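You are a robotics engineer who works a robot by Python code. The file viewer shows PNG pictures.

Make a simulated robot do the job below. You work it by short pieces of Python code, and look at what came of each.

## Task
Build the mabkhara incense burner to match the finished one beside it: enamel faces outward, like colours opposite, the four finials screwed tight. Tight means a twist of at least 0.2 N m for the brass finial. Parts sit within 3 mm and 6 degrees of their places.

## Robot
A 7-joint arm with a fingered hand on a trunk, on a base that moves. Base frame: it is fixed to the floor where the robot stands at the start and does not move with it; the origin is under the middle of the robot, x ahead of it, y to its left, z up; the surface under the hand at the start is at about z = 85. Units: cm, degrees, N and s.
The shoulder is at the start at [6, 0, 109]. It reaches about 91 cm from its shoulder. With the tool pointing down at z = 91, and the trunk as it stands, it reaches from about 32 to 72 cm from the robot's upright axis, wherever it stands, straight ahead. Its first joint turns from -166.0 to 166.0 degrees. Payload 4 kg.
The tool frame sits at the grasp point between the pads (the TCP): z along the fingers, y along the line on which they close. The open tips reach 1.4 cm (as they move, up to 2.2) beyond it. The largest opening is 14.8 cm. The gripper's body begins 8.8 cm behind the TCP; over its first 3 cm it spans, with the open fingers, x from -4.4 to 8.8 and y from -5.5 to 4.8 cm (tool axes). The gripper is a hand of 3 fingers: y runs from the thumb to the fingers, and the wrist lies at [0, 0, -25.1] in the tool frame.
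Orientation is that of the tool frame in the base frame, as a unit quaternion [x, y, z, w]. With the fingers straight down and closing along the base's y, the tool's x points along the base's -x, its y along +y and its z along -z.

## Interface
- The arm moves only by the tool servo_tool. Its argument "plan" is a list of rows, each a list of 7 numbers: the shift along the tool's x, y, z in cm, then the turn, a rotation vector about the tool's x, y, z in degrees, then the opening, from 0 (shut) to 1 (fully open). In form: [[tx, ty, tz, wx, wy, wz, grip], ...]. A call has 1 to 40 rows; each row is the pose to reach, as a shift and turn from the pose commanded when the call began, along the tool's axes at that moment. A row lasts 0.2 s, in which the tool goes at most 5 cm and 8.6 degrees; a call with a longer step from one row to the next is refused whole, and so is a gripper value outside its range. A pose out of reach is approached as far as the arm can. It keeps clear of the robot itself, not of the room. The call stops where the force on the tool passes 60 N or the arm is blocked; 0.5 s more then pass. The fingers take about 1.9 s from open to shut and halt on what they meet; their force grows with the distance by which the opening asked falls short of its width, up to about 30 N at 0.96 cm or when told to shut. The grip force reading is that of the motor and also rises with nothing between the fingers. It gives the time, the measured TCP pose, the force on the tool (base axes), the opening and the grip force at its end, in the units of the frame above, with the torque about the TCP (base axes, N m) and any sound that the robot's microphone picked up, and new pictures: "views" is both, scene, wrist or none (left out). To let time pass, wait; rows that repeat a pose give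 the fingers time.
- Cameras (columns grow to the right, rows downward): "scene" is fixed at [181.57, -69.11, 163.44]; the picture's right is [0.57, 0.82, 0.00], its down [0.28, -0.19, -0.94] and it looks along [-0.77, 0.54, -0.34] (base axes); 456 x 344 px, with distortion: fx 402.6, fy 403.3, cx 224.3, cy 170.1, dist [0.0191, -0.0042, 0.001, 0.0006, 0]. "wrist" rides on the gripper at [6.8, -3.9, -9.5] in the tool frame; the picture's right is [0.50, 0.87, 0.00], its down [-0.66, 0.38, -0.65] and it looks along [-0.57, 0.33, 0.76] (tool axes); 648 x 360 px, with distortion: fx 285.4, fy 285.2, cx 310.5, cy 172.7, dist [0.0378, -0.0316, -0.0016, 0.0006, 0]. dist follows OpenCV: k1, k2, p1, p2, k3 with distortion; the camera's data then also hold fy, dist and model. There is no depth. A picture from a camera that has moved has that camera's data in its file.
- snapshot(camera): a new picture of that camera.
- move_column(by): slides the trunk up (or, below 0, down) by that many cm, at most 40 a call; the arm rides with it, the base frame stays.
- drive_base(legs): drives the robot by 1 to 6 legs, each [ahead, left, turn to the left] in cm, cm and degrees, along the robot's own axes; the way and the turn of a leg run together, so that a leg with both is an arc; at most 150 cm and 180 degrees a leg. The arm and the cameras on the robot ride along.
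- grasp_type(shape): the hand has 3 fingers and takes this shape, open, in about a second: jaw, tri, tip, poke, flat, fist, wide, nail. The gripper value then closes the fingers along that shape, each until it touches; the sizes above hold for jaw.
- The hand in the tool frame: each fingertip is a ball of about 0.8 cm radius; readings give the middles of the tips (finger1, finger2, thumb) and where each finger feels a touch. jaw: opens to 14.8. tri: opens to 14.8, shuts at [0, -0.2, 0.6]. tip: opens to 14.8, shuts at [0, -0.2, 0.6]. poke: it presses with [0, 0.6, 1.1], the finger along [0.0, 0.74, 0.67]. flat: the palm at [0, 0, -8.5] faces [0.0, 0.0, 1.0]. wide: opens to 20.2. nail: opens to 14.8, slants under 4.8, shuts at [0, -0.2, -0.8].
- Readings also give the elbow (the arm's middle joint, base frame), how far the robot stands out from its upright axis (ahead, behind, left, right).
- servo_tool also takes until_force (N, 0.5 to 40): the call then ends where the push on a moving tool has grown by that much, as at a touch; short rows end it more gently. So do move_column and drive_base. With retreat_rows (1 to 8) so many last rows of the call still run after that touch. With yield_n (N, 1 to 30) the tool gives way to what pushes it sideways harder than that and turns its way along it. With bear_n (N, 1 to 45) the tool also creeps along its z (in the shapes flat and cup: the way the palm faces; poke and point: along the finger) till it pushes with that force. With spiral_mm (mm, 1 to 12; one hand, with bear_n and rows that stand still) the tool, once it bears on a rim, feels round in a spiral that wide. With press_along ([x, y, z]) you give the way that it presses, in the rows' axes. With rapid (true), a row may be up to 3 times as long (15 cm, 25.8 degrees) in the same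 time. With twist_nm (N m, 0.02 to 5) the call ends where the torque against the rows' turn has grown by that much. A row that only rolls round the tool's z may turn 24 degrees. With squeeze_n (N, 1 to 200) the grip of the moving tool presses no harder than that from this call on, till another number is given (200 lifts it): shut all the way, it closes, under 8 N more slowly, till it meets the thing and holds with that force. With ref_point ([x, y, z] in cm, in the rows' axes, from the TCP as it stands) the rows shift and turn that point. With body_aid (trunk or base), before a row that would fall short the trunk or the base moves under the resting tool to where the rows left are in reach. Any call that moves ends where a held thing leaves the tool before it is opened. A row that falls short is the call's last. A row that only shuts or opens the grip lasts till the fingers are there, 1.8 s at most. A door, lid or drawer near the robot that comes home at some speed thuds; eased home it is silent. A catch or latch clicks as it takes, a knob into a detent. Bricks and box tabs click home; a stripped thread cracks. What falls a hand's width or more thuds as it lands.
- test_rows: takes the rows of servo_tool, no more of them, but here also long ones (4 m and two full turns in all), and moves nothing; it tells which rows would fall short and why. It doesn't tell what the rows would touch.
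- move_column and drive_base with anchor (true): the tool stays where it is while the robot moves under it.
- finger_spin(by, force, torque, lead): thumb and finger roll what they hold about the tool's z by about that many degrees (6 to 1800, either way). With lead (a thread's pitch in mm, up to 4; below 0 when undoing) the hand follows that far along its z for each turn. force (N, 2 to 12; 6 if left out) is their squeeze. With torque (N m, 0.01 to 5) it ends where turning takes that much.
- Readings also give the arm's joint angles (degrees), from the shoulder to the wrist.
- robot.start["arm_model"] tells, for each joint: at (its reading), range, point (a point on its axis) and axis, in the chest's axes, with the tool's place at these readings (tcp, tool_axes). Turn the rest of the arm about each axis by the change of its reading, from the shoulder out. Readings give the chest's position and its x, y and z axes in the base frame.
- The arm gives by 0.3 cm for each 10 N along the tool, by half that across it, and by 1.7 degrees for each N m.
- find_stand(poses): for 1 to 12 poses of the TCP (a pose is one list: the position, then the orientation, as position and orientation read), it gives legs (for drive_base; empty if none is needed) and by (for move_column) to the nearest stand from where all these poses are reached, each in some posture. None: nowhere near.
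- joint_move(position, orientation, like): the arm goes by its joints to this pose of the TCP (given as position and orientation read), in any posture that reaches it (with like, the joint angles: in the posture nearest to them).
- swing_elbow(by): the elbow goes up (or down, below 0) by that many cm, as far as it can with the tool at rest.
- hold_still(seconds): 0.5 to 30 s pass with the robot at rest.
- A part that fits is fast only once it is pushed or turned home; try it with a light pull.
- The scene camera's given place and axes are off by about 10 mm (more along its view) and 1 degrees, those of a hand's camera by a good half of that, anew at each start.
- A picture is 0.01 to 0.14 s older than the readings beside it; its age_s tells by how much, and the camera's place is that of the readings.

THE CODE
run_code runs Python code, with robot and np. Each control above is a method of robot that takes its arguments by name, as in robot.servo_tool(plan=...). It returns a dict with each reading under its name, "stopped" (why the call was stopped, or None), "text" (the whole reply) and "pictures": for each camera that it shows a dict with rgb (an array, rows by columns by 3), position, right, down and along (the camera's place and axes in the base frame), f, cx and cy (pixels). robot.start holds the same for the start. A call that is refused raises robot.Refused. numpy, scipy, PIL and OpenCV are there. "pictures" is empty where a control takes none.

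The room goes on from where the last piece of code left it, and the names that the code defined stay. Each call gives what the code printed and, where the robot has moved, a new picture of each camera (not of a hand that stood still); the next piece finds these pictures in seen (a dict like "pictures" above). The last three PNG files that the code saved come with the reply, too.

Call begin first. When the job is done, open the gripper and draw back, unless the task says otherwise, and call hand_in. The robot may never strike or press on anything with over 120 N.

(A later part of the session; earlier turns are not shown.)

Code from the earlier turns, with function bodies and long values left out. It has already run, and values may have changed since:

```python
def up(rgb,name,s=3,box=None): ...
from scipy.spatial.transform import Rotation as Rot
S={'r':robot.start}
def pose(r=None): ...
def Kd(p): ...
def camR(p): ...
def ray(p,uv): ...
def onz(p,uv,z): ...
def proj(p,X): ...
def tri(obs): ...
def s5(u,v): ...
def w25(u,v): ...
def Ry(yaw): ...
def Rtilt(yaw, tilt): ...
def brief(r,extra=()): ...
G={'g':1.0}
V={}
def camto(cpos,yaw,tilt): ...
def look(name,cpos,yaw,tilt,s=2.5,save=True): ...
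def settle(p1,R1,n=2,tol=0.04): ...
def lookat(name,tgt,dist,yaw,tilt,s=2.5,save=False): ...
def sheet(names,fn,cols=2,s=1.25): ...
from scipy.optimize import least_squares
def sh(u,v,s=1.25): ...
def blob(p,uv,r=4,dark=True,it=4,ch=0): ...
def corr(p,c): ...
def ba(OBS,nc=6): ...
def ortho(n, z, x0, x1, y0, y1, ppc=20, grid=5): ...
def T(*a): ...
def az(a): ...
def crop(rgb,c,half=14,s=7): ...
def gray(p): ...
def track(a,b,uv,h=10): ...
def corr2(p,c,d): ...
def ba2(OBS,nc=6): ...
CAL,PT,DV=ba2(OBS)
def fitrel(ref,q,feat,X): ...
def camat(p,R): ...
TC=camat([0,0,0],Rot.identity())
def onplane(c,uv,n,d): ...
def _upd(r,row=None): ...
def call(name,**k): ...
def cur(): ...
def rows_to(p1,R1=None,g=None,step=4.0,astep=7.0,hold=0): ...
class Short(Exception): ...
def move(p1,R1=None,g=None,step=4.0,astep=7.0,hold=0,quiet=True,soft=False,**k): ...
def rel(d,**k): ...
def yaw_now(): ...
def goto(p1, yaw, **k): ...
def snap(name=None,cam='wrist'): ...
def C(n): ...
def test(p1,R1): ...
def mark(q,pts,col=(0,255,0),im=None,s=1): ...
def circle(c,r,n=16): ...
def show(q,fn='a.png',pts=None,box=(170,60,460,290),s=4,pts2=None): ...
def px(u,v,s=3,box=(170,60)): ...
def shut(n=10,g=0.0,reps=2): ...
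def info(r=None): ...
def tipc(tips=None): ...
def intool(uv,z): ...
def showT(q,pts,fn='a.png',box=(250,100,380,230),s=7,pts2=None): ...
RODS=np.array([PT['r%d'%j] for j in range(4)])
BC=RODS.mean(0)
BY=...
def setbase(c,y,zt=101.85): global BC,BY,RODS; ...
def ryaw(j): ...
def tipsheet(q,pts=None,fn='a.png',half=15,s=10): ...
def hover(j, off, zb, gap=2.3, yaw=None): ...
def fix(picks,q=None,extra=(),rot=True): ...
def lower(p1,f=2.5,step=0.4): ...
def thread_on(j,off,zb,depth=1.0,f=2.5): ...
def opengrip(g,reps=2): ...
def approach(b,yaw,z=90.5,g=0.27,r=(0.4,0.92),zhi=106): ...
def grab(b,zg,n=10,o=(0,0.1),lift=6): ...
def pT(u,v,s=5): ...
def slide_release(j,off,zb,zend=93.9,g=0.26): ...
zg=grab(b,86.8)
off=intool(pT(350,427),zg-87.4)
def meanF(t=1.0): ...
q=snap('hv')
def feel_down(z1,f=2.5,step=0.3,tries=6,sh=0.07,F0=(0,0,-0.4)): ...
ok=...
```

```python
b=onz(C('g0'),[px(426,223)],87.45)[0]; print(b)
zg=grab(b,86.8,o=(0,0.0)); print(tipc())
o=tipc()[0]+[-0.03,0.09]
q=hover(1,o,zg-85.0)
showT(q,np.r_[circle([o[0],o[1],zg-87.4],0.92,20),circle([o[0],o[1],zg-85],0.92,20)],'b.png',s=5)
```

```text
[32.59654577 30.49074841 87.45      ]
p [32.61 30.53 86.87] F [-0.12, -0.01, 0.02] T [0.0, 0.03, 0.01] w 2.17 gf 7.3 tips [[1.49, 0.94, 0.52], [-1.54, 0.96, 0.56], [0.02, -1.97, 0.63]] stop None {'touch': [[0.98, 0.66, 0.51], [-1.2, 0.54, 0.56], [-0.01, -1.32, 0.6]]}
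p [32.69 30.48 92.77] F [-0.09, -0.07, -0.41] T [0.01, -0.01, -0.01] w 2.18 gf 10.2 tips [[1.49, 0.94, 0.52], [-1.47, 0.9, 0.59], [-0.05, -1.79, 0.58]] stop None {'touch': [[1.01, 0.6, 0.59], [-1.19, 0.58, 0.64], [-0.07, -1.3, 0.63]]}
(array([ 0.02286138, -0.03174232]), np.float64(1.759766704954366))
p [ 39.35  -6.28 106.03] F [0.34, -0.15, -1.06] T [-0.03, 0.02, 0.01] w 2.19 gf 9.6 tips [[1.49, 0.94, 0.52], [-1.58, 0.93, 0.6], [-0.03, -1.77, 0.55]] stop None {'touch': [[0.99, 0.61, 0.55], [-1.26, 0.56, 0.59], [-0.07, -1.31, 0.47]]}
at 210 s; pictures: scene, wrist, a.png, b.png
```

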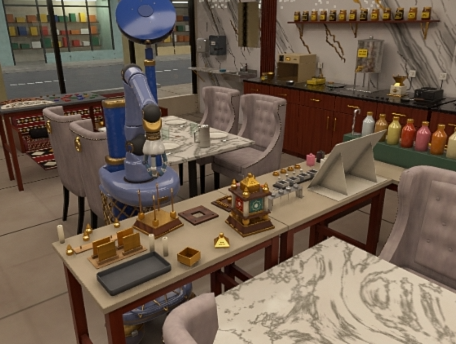

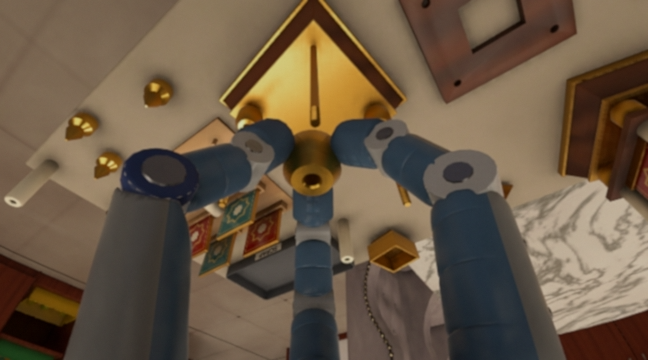

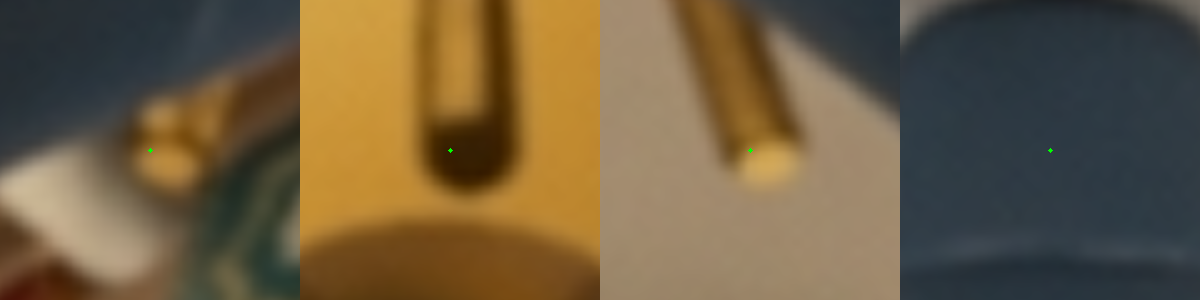

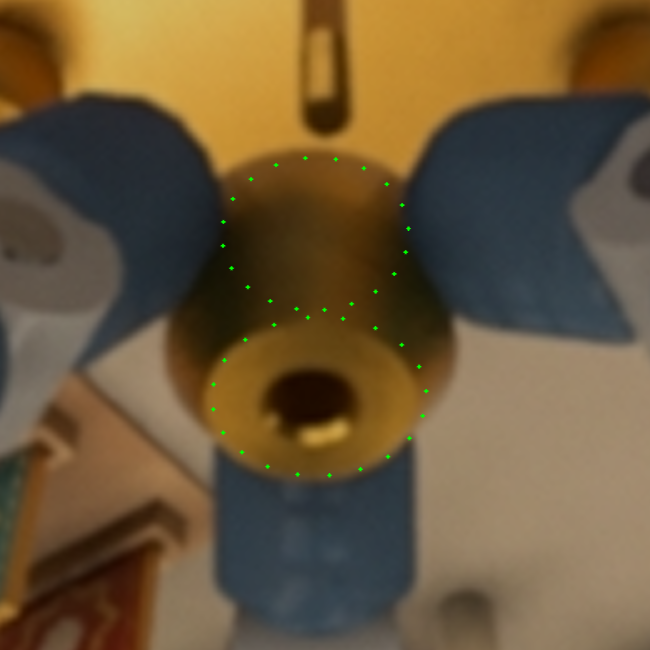

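```python
off=intool(pT(311,403),zg-87.45); print(off,tipc())
off=(off[:2]*0.6+tipc()[0]*0.4)
fix({0:(166,167),1:(468,153),2:(767,163)})
def slide_release(j,off,zb,zend=93.9,g=0.26):
    p,R=cur(); tgt=RODS[j]-R.apply([off[0],off[1],zb])
    move(tgt+[0,0,0.7],None,step=0.8,hold=1)
    if not feel_down(tgt[2]-1.5,2.5,0.25): raise Short('rim')
    if not feel_down(zend,3.0,0.5,tries=8): raise Short('slide')
    p=cur()[0]; r=opengrip(g,3); info(r); q=snap('rel')
    move([p[0],p[1],max(106,p[2]+4)],None); return q
q=slide_release(1,off,zg-85); show(q,'b.png',s=2)
LC=np.mean([PT['h%d'%j] for j in range(4,8)],0); print(LC)
LY=np.degrees(np.angle(sum((complex(*(PT['h%d'%(j+4)]-LC)[:2]))*np.exp(-1j*np.radians(a)) for j,a in enumerate([225,135,45,-45])))); print(LY)
goto([LC[0],LC[1],106],LY-30,g=0.3); move([LC[0],LC[1],95],Ry(LY-30),hold=2); q=snap('L0')
show(q,pts=[PT['h%d'%j] for j in range(4,8)]+list(circle([LC[0],LC[1],87.8],1.0)),box=(150,0,480,230),s=4)
```

```text
[-0.0331497  -0.00443996 -0.57505588] (array([-0.04201307,  0.01801102]), np.float64(1.7880513736086625))
fix [-0.06 -0.09 -0.09  0.04  0.03 -0.03] res [-0.3 -0.6  0.1  0.7  0.2 -0.3]
  stop z [ 39.27  -6.25 103.76] F [ 0.47 -0.27  0.35]
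  stop z [ 39.38  -6.19 103.7 ] F [ 0.79 -0.97  1.26]
  stop z [ 39.43  -6.24 103.65] F [ 1.74 -0.7  -0.22]
p [ 39.36  -6.25 102.21] F [-0.5, 0.2, -0.4] T [-0.02, -0.01, 0.01] w 2.11 gf 9.6 tips [[1.51, 1.02, 0.59], [-1.49, 0.99, 0.69], [-0.04, -1.72, 0.52]] stop None {'touch': [[1.02, 0.76, 0.59], [-1.18, 0.75, 0.58], [-0.14, -1.2, 0.53]]}
  stop z [ 39.5   -6.13 100.4 ] F [ 2.26 -0.45 -0.8 ]
p [39.52 -6.16 93.88] F [0.3, 0.0, -0.6] T [0.0, -0.01, 0.01] w 2.14 gf 7.1 tips [[1.55, 0.9, 0.49], [-1.63, 0.98, 0.58], [0.06, -1.79, 0.62]] stop None {'touch': [[1.0, 0.73, 0.47], [-1.21, 0.67, 0.63], [-0.07, -1.34, 0.61]]}
p [39.51 -6.18 93.89] F [0.16, -0.15, -0.31] T [0.0, -0.01, 0.0] w 3.83 gf 0.0 tips [[2.33, 1.24, 0.62], [-2.3, 1.45, 0.59], [0.04, -2.7, 0.54]] stop None {}
[44.7392079  27.00691911 85.83593399]
6.854029753648269
at 233 s; pictures: scene, wrist, b.png, a.png
```

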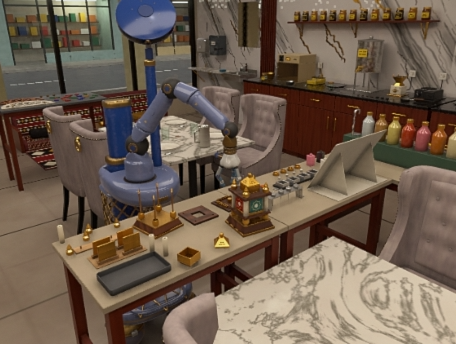

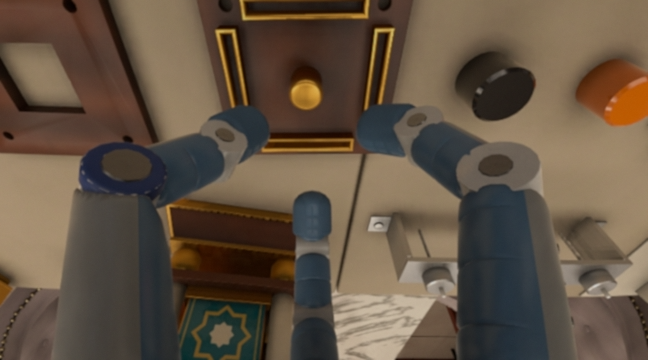

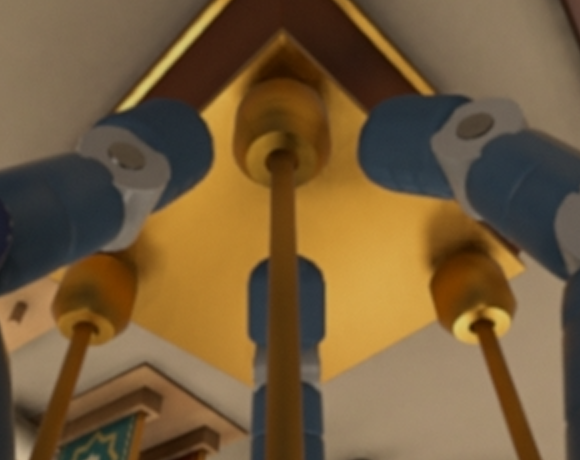

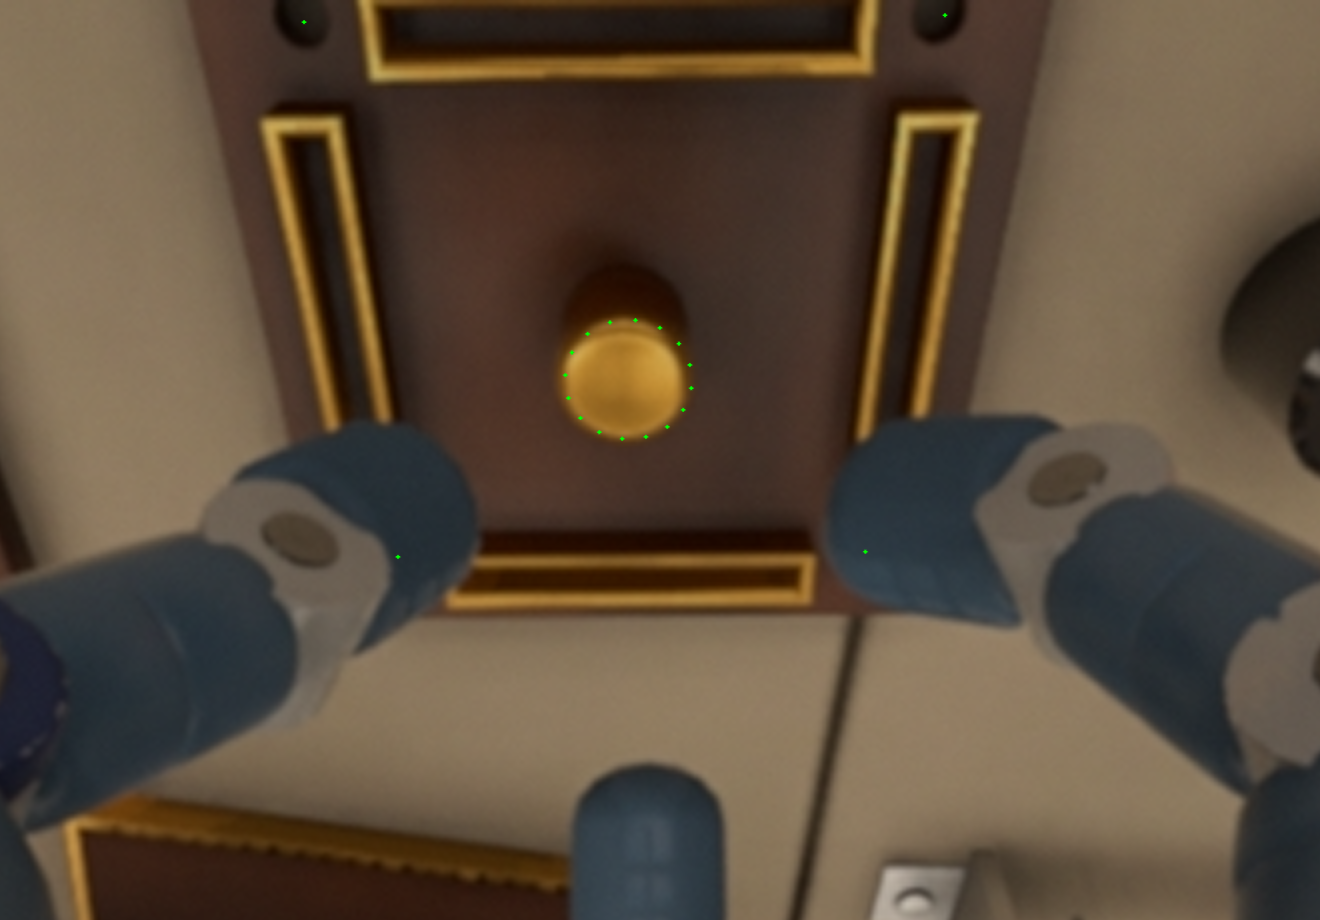

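```python
k=onz(C('L0'),[px(625,381,4,(150,0))],87.8)[0]; print(k)
k[:2]=(k[:2]+LC[:2])/2
move([k[0],k[1],90.5],None,g=0.25)
zg=grab(k,87.5,n=20,o=(0,0.0),lift=5); print(tipc())
q=V['h1']
def holes_tool(c,yaw,z): return np.array([[c[0],c[1],z]+az(a+yaw)*4.6*2**.5 for a in [45,135,225,315]])
showT(q,holes_tool(tipc()[0],-30,zg-85.84),'a.png',box=(100,0,530,260),s=3.5)
showT(V['h0'],holes_tool(tipc()[0],-30,zg-85.84),'b.png',box=(100,0,530,260),s=2)
```

```text
[44.7410472  26.95772883 87.8       ]
p [44.71 26.95 87.5 ] F [-0.16, -0.08, 0.25] T [-0.02, -0.01, 0.0] w 1.62 gf 13.8 tips [[1.31, 0.83, 0.48], [-1.41, 0.93, 0.57], [0.0, -1.54, 0.59]] stop None {'touch': [[0.96, 0.47, 0.64], [-0.97, 0.56, 0.57], [-0.02, -0.94, 0.62]]}
p [44.68 27.02 92.5 ] F [-0.17, -0.12, -1.18] T [0.02, 0.02, -0.02] w 1.62 gf 20.0 tips [[1.31, 0.83, 0.48], [-1.47, 0.78, 0.53], [0.0, -1.54, 0.59]] stop None {'touch': [[0.93, 0.57, 0.49], [-0.96, 0.53, 0.55], [-0.01, -0.98, 0.59]]}
(array([-0.06630751,  0.0436974 ]), np.float64(1.5850848984981578))
at 239 s; pictures: scene, wrist, a.png, b.png
```

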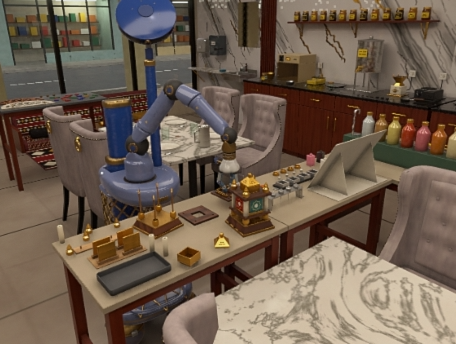

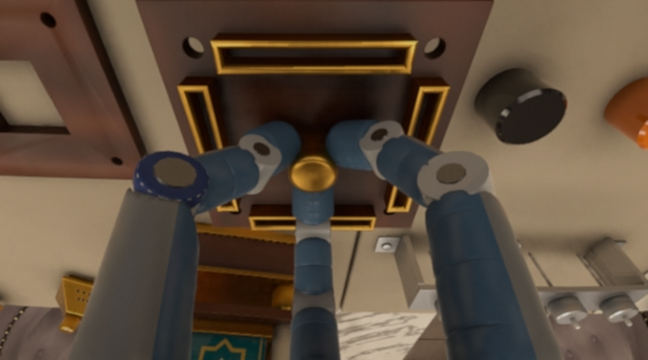

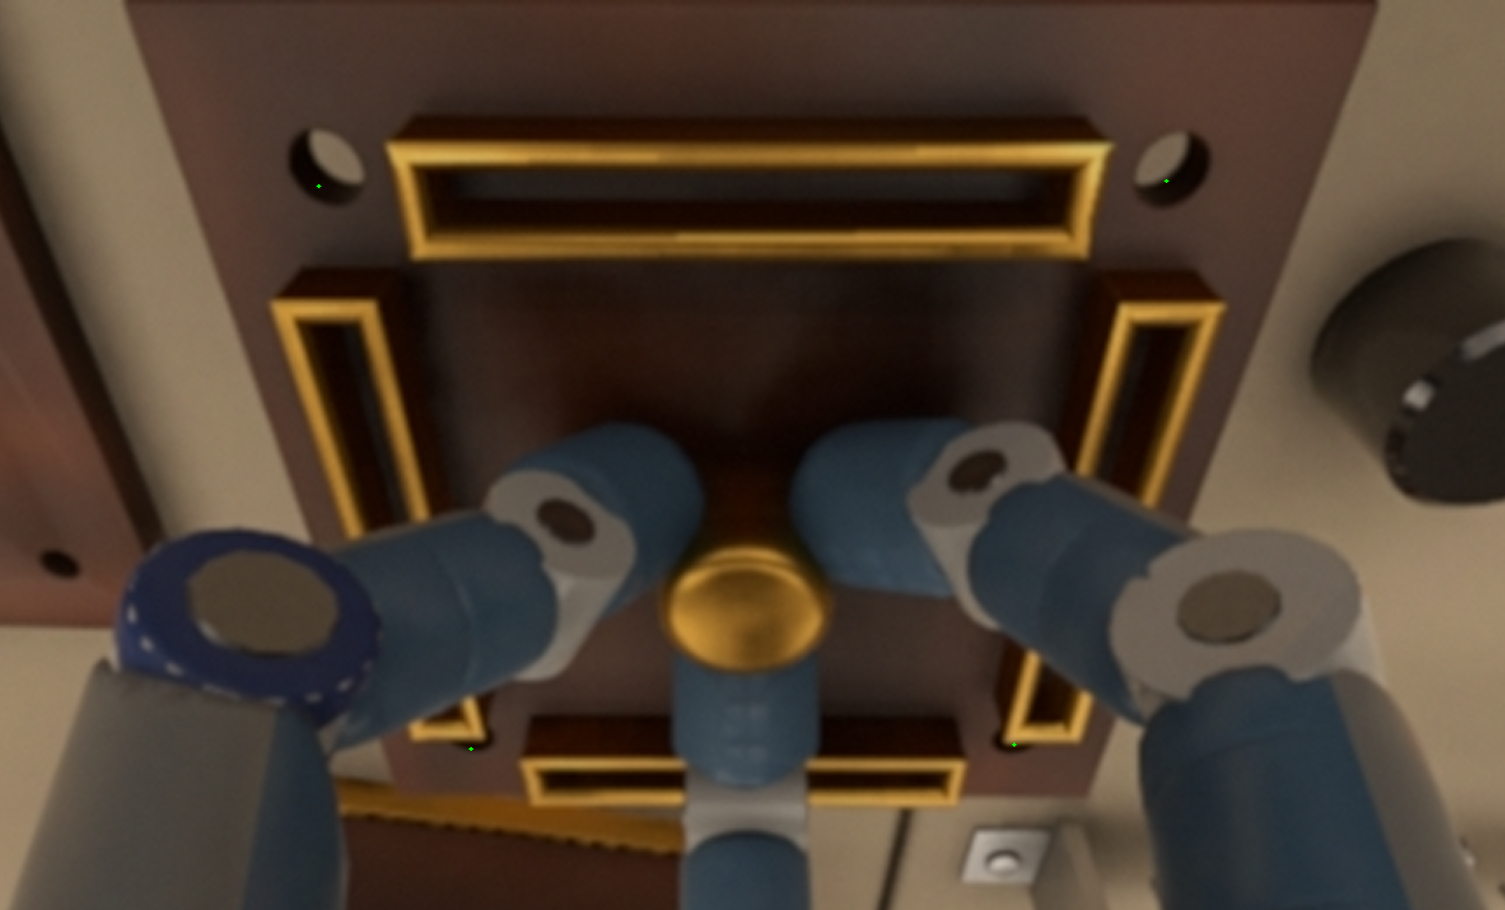

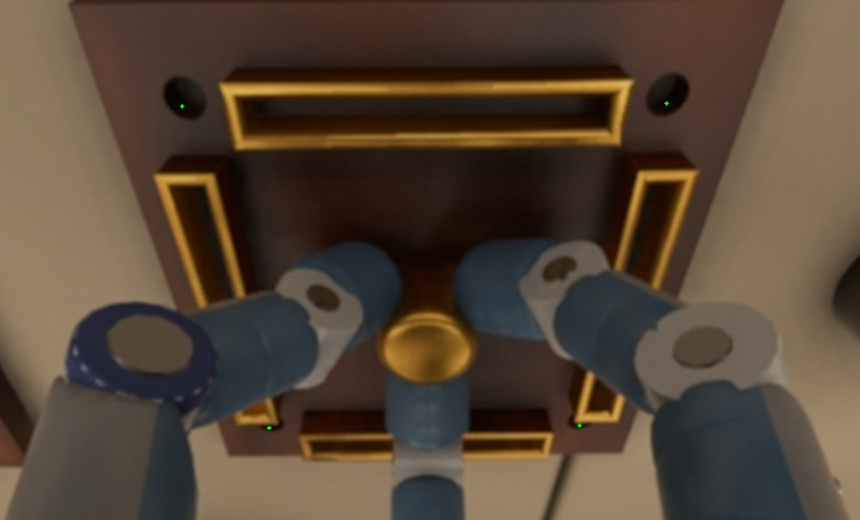

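```python
# plate frame: e1 = toward the camera, e2 = picture right, e3 = down (tool z)
def pA(u,v): return px(u,v,3.5,(100,0))
def Lmodel(g):
    a,do,di,h,s=g
    return np.array([[4.6,-4.6,0],[4.6,4.6,0],
     [do,-a,-h],[do,a,-h],[di,-a,-h],[di,a,-h],
     [a,-do,-h],[a,-di,-h],[-a,-do,-h],[-a,-di,-h],
     [a,di,-h],[a,do,-h],[-a,di,-h],[-a,do,-h],
     [-di,-a,-h],[-di,a,-h],[-do,-a,-h],[-do,a,-h],
     [do,-a,0],[do,a,0],[-s,-s,0],[-s,s,0],[s,s,0]])
uv=np.array([pA(*a) for a in [(327,166),(1172,167),(387,142),(1113,142),(413,260),(1090,258),(272,302),(378,300),(412,741),(487,741),(1118,303),(1226,302),(1005,743),(1080,742),(522,759),(966,760),(532,806),(958,805),(414,116),(1090,118),(395,795),(1087,797),(1377,2)]])
wt=np.r_[3,3,np.ones(len(uv)-2)][:,None]
def res(x):
    R=Rot.from_euler('z',-30,degrees=True)*Rot.from_rotvec(x[3:6],degrees=True)
    return ((proj(TC,R.apply(Lmodel(x[6:]))+x[:3])-uv)*wt).ravel()
s=least_squares(res,[0,0,1.7,0,0,0,3.5,5.2,4.0,1.0,6.1]); print(s.x.round(3),s.fun.std())
print(s.fun.reshape(-1,2).round(1).tolist())
LH=s.x.copy()
print('tool tilt at grasp',V['h0']['tcp'][1].apply([0,0,1]).round(4), 'grasp yaw',yaw_now(),LY-30)
```

```text
[ 0.066  0.029  1.788 -0.376 -0.245  0.305  3.54   5.139  4.003  1.044
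  6.171] 0.4863181904484026
[[-0.2, 0.2], [0.3, 0.4], [0.4, 0.3], [0.4, 0.6], [0.0, -0.3], [-0.9, 0.5], [0.3, -0.5], [0.3, 0.3], [-0.0, -0.0], [-0.3, -0.0], [0.5, -0.3], [-0.1, -0.2], [-0.4, -0.5], [-0.7, -0.2], [-0.5, 0.4], [0.9, 0.2], [-0.7, -0.0], [0.2, 0.3], [0.0, -0.8], [-1.1, -1.1], [1.1, 0.2], [0.2, -0.3], [0.0, -0.3]]
tool tilt at grasp [ 1.2e-03 -3.0e-04 -1.0e+00] grasp yaw -23.285690302125293 -23.14597024635173
at 239 s; pictures: none, as the robot has not moved
```

```python
Loff=np.array([0.03,0.035,1.75+0.82]); Lyaw=BY-30+0.3
R=Ry(Lyaw); tgt=BC-R.apply(Loff); print(tgt)
rel([0,0,15]); move([tgt[0],tgt[1],108],R); move(tgt+[0,0,2],R); move(tgt+[0,0,1.0],R,step=.5,hold=1); snap()
move(tgt+[0,0,0.6],None,step=.5,hold=1); snap()
r=move(tgt+[0,0,0.25],None,step=.2,until_force=3); info(); print(yaw_now(),Lyaw,cur()[1].apply([0,0,1]).round(4))
q=snap('hv'); print(cur()[0]-tgt); tipsheet(q,RODS[:2],half=20,s=12)
```

```text
[ 44.97578816  -9.68256092 104.42      ]
p [ 45.03  -9.74 104.69] F [-0.3, -1.1, -2.5] T [0.0, 0.0, 0.0] w 1.62 gf 20.0 tips [[1.3, 0.68, 0.51], [-1.47, 0.78, 0.53], [0.0, -1.54, 0.59]] stop None {'touch': [[0.95, 0.53, 0.54], [-1.02, 0.6, 0.63], [0.02, -0.92, 0.6]]}
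-16.438434702742775 -16.245661075727025 [-3.e-04 -2.e-03 -1.e+00]
[ 0.06821592 -0.07507311  0.29038913]
at 246 s; pictures: scene, wrist, a.png
```

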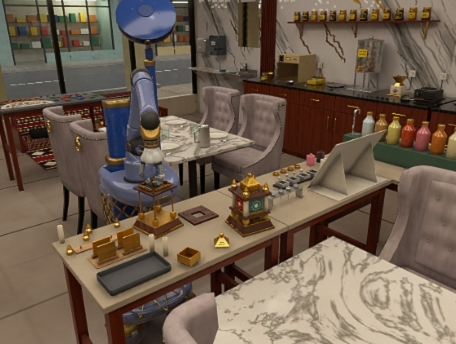

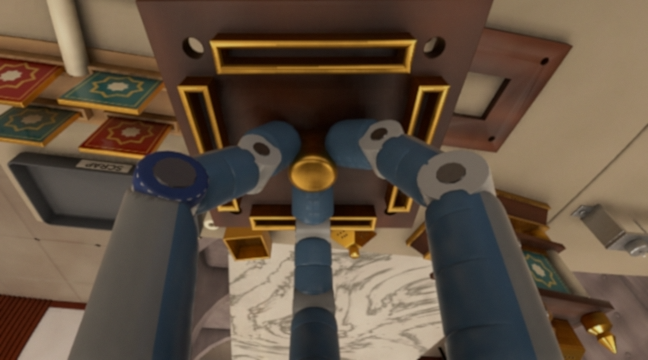

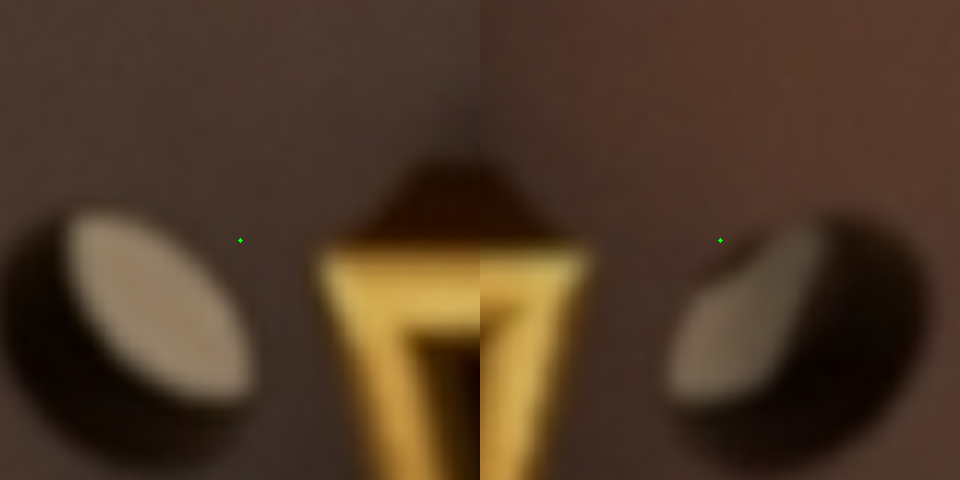

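```python
def nudge(d,dyaw=0,reps=2):
    R=cur()[1]; w=R.inv().apply([0,0,dyaw])
    return call('servo_tool',plan=[list(map(float,np.r_[R.inv().apply(d),w,G['g']]))]*reps)
F0=meanF(1.5); print(F0,S['r']['torque'])
nudge([-0.06,0.08,0],0.2)
r=move(cur()[0]-[0,0,0.55],None,step=.15,until_force=3); info(); print(meanF(1.5)-F0,S['r']['torque'])
q=snap('hv'); print(cur()[0]-tgt,yaw_now()); tipsheet(q,RODS[:2],half=20,s=12)
```

```text
[-0.09 -0.07 -2.21] [0.04, 0.01, -0.01]
p [ 45.05  -9.68 104.2 ] F [0.8, 0.1, -2.1] T [0.03, 0.0, -0.02] w 1.62 gf 20.1 tips [[1.3, 0.68, 0.51], [-1.47, 0.78, 0.53], [0.0, -1.54, 0.59]] stop None {'touch': [[0.88, 0.47, 0.48], [-1.0, 0.62, 0.57], [-0.01, -1.0, 0.53]]}
[ 0.34 -0.04  0.19] [-0.05, -0.02, -0.02]
[ 0.06358887 -0.04018585 -0.19301123] -15.922876296342626
at 251 s; pictures: scene, wrist, a.png
```

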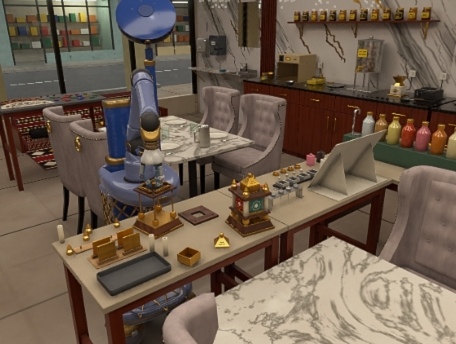

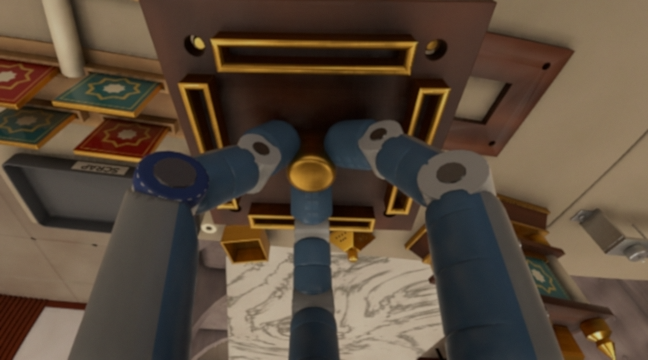

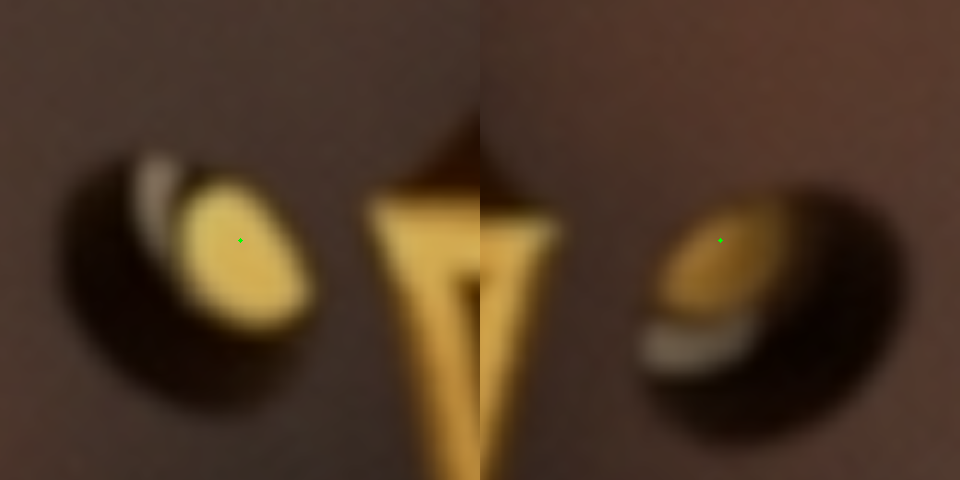

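```python
nudge([0,0.07,0])
ok=feel_down(101.5,3.0,0.3,F0=F0); print(ok,S['r']['torque'])
if ok:
    ok=feel_down(95.0,4.0,0.5,F0=F0,tries=8); print(ok,meanF(1)-F0)
show(snap(),box=(0,0,648,360),s=2)
```

```text
p [ 45.04  -9.63 101.49] F [0.3, -1.5, -1.7] T [0.0, -0.02, -0.01] w 1.64 gf 20.0 tips [[1.3, 0.68, 0.51], [-1.44, 0.69, 0.49], [-0.07, -1.6, 0.6]] stop None {'touch': [[0.89, 0.39, 0.48], [-0.97, 0.51, 0.47], [0.0, -1.12, 0.58]]}
True [0.0, -0.02, -0.01]
p [45.03 -9.65 95.04] F [0.5, -0.5, -2.4] T [0.0, 0.0, 0.01] w 1.65 gf 19.6 tips [[1.3, 0.68, 0.51], [-1.44, 0.69, 0.49], [0.03, -1.55, 0.5]] stop None {'touch': [[0.91, 0.4, 0.53], [-1.03, 0.44, 0.43], [0.03, -1.12, 0.65]]}
True [ 0.13 -1.12  0.12]
at 258 s; pictures: scene, wrist, a.png
```

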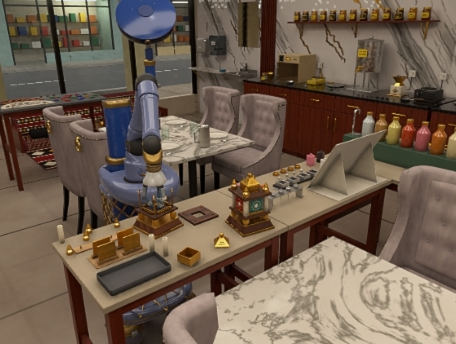

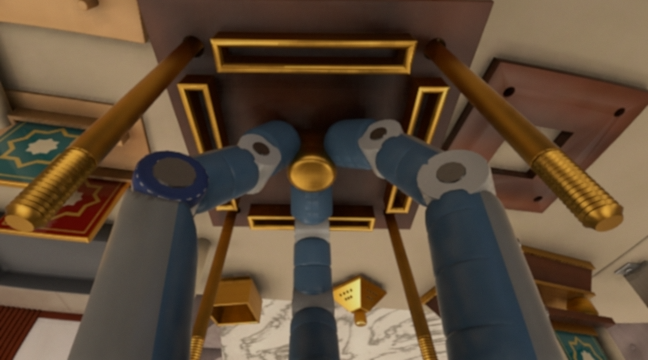

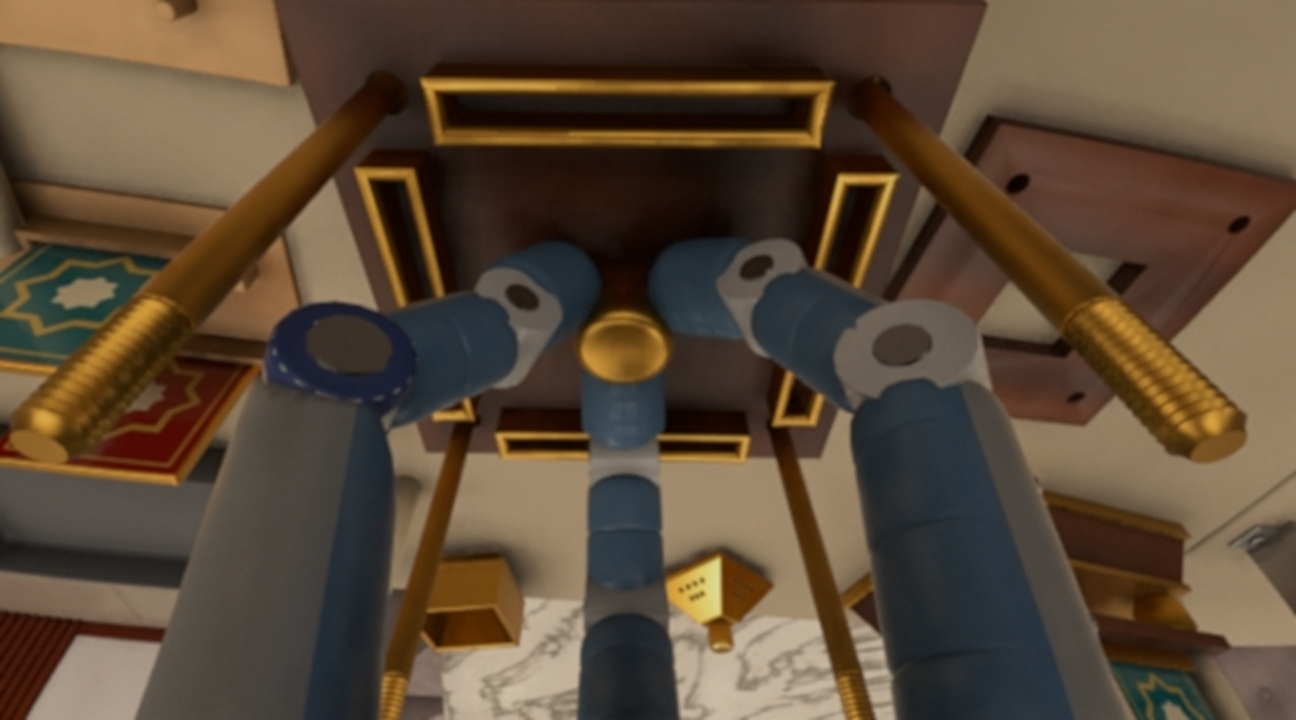

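```python
V['thr']=snap()
nudge([0,-0.05,0])
p=cur()[0]; r=move([p[0],p[1],93.0],None,step=0.2,until_force=4); info(); print(meanF(1)-F0)
zseat=cur()[0][2]; print('plate bottom z',zseat-2.5)
if r['stopped'] and zseat<94.0:
    opengrip(0.2,3); info(); q=snap('Lset'); p=cur()[0]
    r=move([p[0],p[1],106],None,step=1.0,until_force=4); info()
    show(snap(),box=(0,0,648,360),s=2)
up(V['thr']['rgb'],'b.png',6,(510,130,640,245))
```

```text
p [45.15 -9.74 94.17] F [0.1, 0.7, -1.3] T [0.01, 0.0, -0.02] w 1.67 gf 19.5 tips [[1.3, 0.68, 0.51], [-1.4, 0.8, 0.55], [0.03, -1.55, 0.5]] stop stopped in row 7: the force on the tool changed by as much as was asked; the commanded pose now lies on the row's line, as far along as the tool got {'touch': [[0.93, 0.46, 0.35], [-1.05, 0.61, 0.52], [0.06, -0.98, 0.63]]}
[-0.61  0.21  1.05]
plate bottom z 91.67
at 262 s; pictures: scene, wrist, b.png
```

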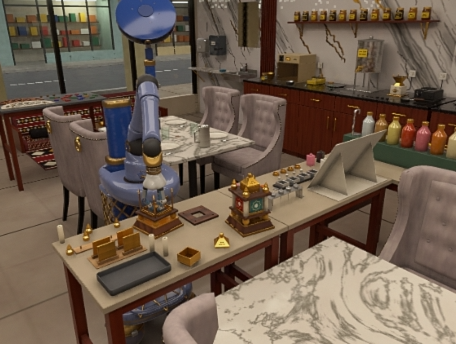

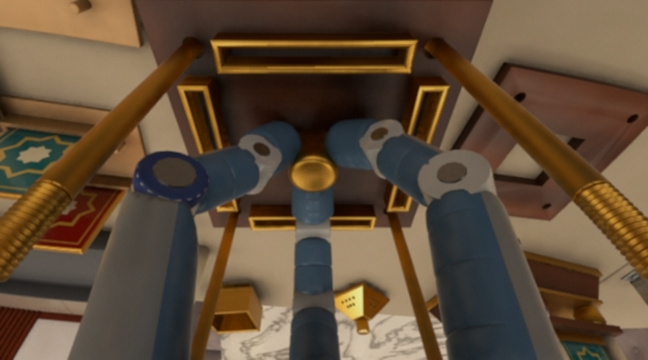

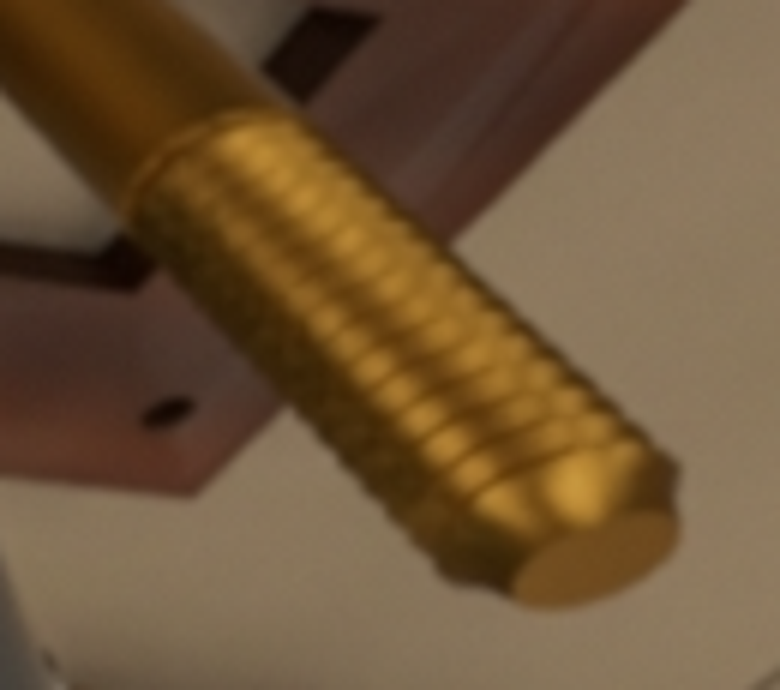

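```python
def T2(*a):
    X,e=tri([(C(n),uv) for n,uv in a]); return X.round(2),e
print('rod0 foot',T2(('v1',w25(1030,342)),('v2',w25(570,298)),('r1',sh(1131,36)),('w0',w25(882,121))))
print('rod3 foot',T2(('v1',w25(1063,517)),('v2',w25(620,477)),('r1',sh(1143,156)),('r0',sh(303,47))))
print('base top corner',T2(('v1',w25(993,318)),('w0',w25(862,75)),('r1',sh(1104,13))))
print('model lower plate corner',T(('m1',(645,288)),('m2',(903,301)),('m3',(963,336))))
print('model top plate',T(('m1',(608,425)),('m2',(937,424)),('m3',(1026,449))),T(('m1',(609,409)),('m2',(935,411)),('m3',(1020,435))))
print('finial tip',T(('m1',(641,562)),('m2',(903,546)),('m3',(1019,576))))
print('lid knob',T(('m1',(768,712)),('m2',(767,690)),('m3',(925,746))))
r=move(cur()[0]-[0,0,0.3],None,step=0.1,until_force=5); info(); print(meanF(1.5)-F0,S['r']['torque'])
up(snap(cam='scene')['rgb'],'a.png',8,(125,160,290,245))
```

```text
rod0 foot (array([ 41.57, -15.11,  88.59]), [[-0.2, -0.6], [0.0, 0.1], [0.2, 1.0], [-0.1, -0.1]])
rod3 foot (array([ 50.56, -13.06,  88.72]), [[-0.6, -0.3], [-0.3, 0.3], [0.3, 0.2], [0.1, 0.8]])
base top corner (array([ 40.45, -17.  ,  88.7 ]), [[-0.1, 0.1], [-0.0, 0.5], [-0.1, -0.9]])
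model lower plate corner (array([59.42, 16.29, 91.91]), [[-0.2, -0.1], [0.0, 1.2], [-0.4, -0.9]])
model top plate (array([ 59.31,  16.11, 100.5 ]), [[0.2, 0.3], [0.4, 0.8], [-0.5, -1.0]]) (array([59.27, 16.05, 99.77]), [[0.4, 0.5], [0.4, 0.4], [-0.2, -0.8]])
finial tip (array([ 61.21,  17.54, 104.91]), [[-0.2, -0.3], [-0.4, 0.5], [0.2, -0.2]])
lid knob (array([ 66.26,  21.68, 107.73]), [[-0.2, -0.4], [0.1, 0.4], [-0.2, 0.1]])
p [45.15 -9.74 94.16] F [-0.4, 0.4, -1.4] T [-0.02, -0.04, 0.0] w 1.65 gf 20.1 tips [[1.3, 0.68, 0.51], [-1.4, 0.8, 0.55], [0.03, -1.55, 0.5]] stop stopped in row 3: the force on the tool changed by as much as was asked; the commanded pose now lies on the row's line, as far along as the tool got {'touch': [[0.87, 0.5, 0.51], [-0.99, 0.55, 0.55], [0.01, -0.95, 0.65]]}
[0.04 0.91 1.33] [-0.02, 0.0, -0.07]
at 265 s; pictures: scene, wrist, a.png
```

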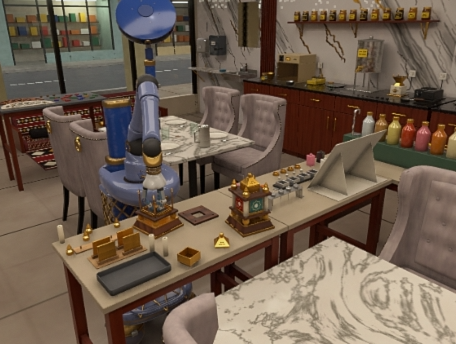

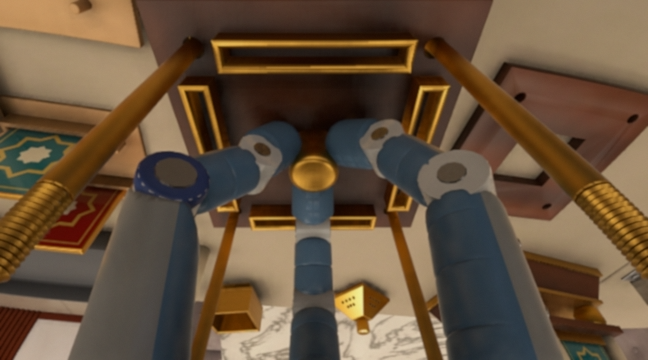

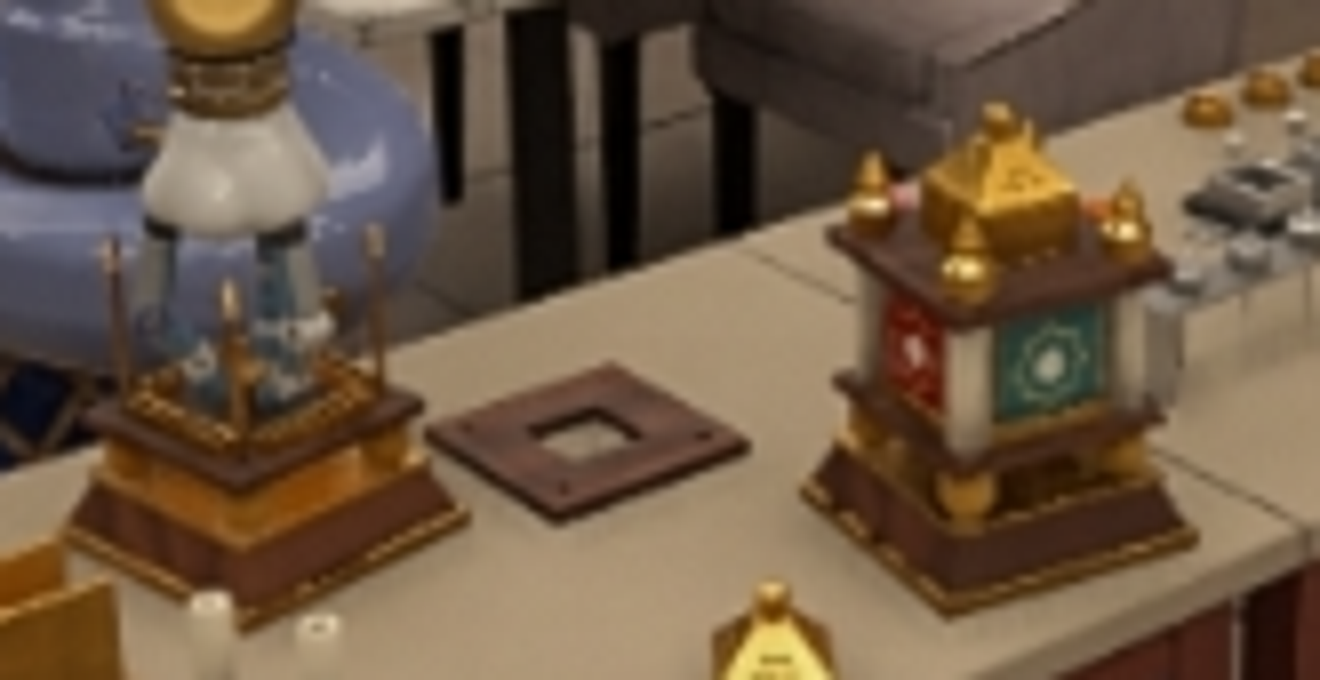

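```python
a=snap(); opengrip(0.2,3); info(); b_=snap('Lset')
print('shift px',track(a,b_,[(212,42),(417,42),(180,86),(449,86),(250,218)]).round(1).tolist())
p=cur()[0]
r=move([p[0],p[1],106],None,step=1.0,until_force=4); info()
move(np.r_[BC[:2],106]-az(BY)*2,None,g=1.0,hold=2)
q=snap('L1'); show(q,pts=np.r_[RODS,RODS*[1,1,0]+[0,0,92.3]],box=(100,0,540,260),s=3)
```

```text
p [45.09 -9.8  94.1 ] F [0.16, 0.67, 0.35] T [-0.06, 0.0, -0.03] w 2.92 gf 0.1 tips [[1.98, 1.1, 0.48], [-2.02, 1.22, 0.54], [0.02, -2.28, 0.58]] stop None {}
shift px [[2.200000047683716, 2.200000047683716], [1.600000023841858, 2.4000000953674316], [1.7999999523162842, 1.7999999523162842], [1.2999999523162842, 1.899999976158142], [1.100000023841858, 1.100000023841858]]
p [ 45.03  -9.81 106.  ] F [0.1, -0.3, -0.8] T [0.01, 0.03, 0.02] w 2.92 gf 0.0 tips [[1.98, 1.1, 0.48], [-2.02, 1.22, 0.54], [0.02, -2.28, 0.58]] stop None {}
at 273 s; pictures: scene, wrist, a.png
```

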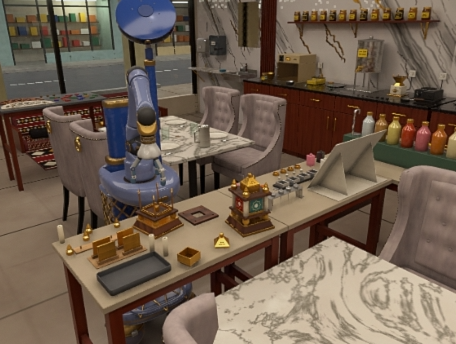

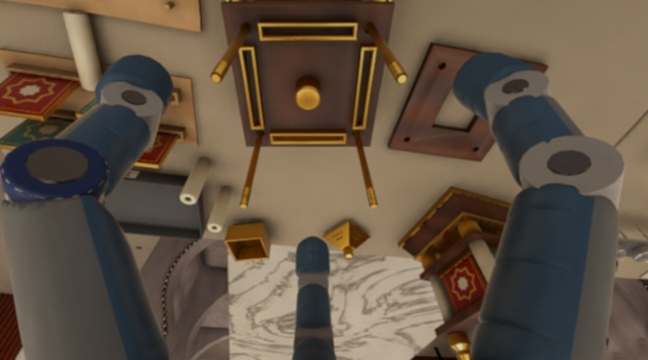

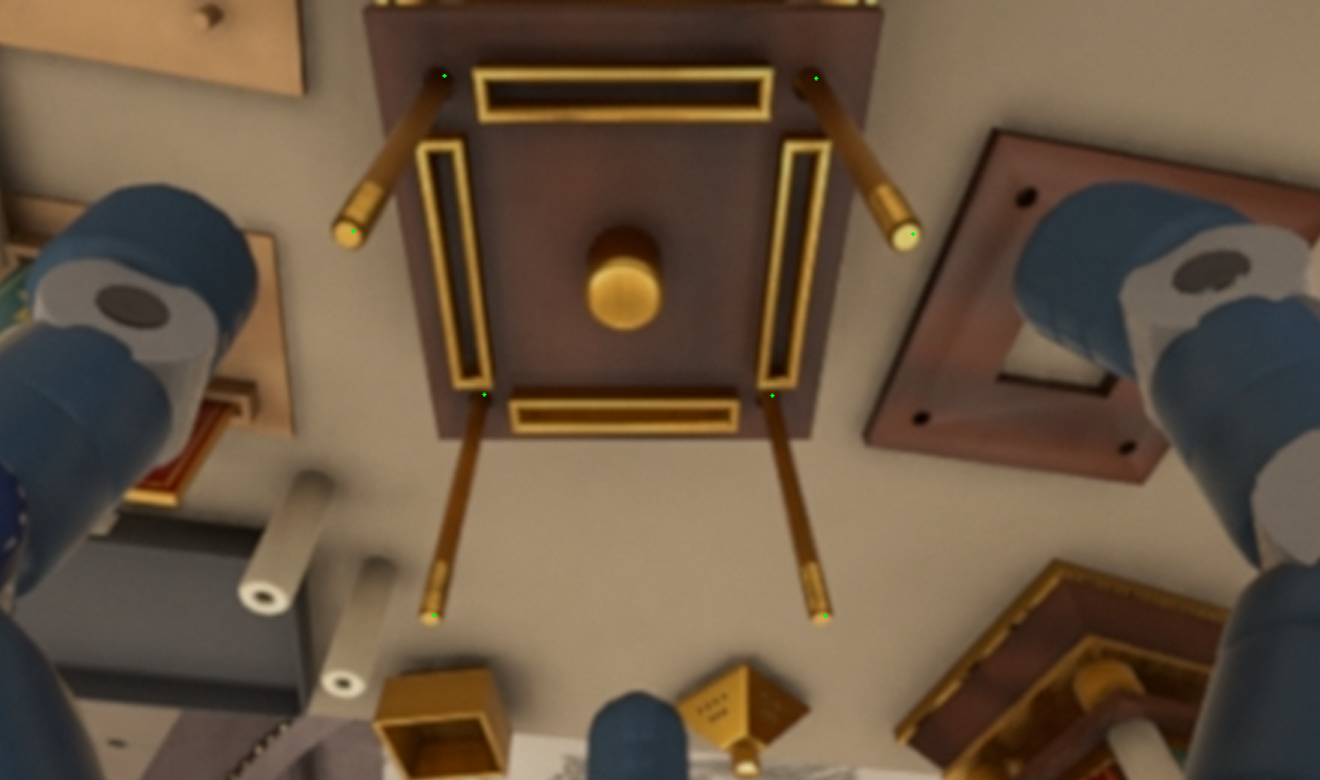

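```python
def p3(u,v): return px(u,v,3,(100,0))
q=V['L1']; q['cs']=(1,1); q['pts']=[]; q['ct']=[]
fix({},q,extra=[(RODS[j],p3(*a)) for j,a in enumerate([(348,235),(906,237),(822,618),(431,618)])])
uv=np.array([p3(*a) for a in [(472,68),(774,68),(477,123),(769,123),(417,141),(465,141),(454,390),(494,390),(783,142),(832,142),(757,390),(797,390),(509,399),(740,399),(512,434),(737,434),(440,439),(810,439),(883,10)]])
Lm=Lmodel(LH[6:])[list(range(2,18))+[20,21,22]]*[-1,1,-1]
def res(x): return (proj(C(q),Rot.from_rotvec(x[3:6],degrees=True).apply(Lm)+x[:3])-uv).ravel()
s=least_squares(res,[45,-9.6,92.3,0,0,BY]); print(s.x.round(2),s.fun.std(),BC,BY); LP=s.x.copy()
call('grasp_type',shape='wide')
move([45,-15,110],None)
look('s1',[40,-33,117],-30,16)
look('s2',[50,-48,116],50,5)
look('s3',[64,-22,117],-170,5)
```

```text
fix [-0.08  0.07 -0.02 -0.    0.03 -0.05] res [-0.   0.   0.3  0.2 -0.2 -0.2 -0.1 -0.2]
[45.05 -9.67 92.3   0.39 -0.54 13.82] 0.46257645203431713 [ 44.9567775   -9.64056575 101.85      ] 13.454338924272976
s1 tcp [ 45.23 -32.94 105.49] cam [ 40.29 -33.05 116.72] J [17.8, 43.2, -34.3, 62.4, 11.2, 91.3, -107.5]
s2 tcp [ 51.09 -41.28 105.85] cam [ 49.87 -48.   116.05] J [49.6, 49.7, 23.2, 44.4, -21.9, 86.5, -173.2]
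t: 280.8
position: [52.24, -39.23, 105.9]
orientation: [-0.571, 0.82, -0.039, -0.014]
contact_force: [-0.6, -0.1, -0.2]
torque: [-0.02, -0.01, -0.03]
grip_width: 20.08
grip_force: 0.1
shape: wide
fingertips: [[9.45, 5.54, -1.23], [-9.58, 5.45, -1.14], [0.0, -10.82, -1.36]]
joint angles: [65.5, 72.7, 101.0, 51.3, -87.4, 106.9, -172.3]
elbow: [22.49, -27.66, 120.01]
out of reach, approached as far as the arm can: row 4 (row 4: joint 7 at its end (1 is at the shoulder); short by 0.9 cm and 7.0 degrees)
joints allow a turn about the tool's z of: [340.0, 0.0]
trunk travel left (down, up): [-52.6, 6.4]
robot x, y, heading: [-0.24, -0.27, 0.2]
stands out: [63.5, 28.5, 30.8, 48.8]
chest position: [0.04, -0.03, 109.34]
chest axes: [[1.0, -0.0001, -0.0002], [0.0001, 1.0, 0.0001], [0.0002, -0.0001, 1.0]]
Traceback (most recent call last):
  File "code41", line 13, in <module>
    look('s3',[64,-22,117],-170,5)
    ~~~~^^^^^^^^^^^^^^^^^^^^^^^^^^
  File "code4", line 7, in look
    r=move(p,R,hold=2)
  File "code16", line 47, in move
    print(r['text']); raise Short('%s err %.2f'%(r['stopped'],e))
                      ^^^^^^^^^^^^^^^^^^^^^^^^^^^^^^^^^^^^^^^^^^^
Short: None err 14.31
at 281 s; pictures: scene, wrist, s1.png, s2.png
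```

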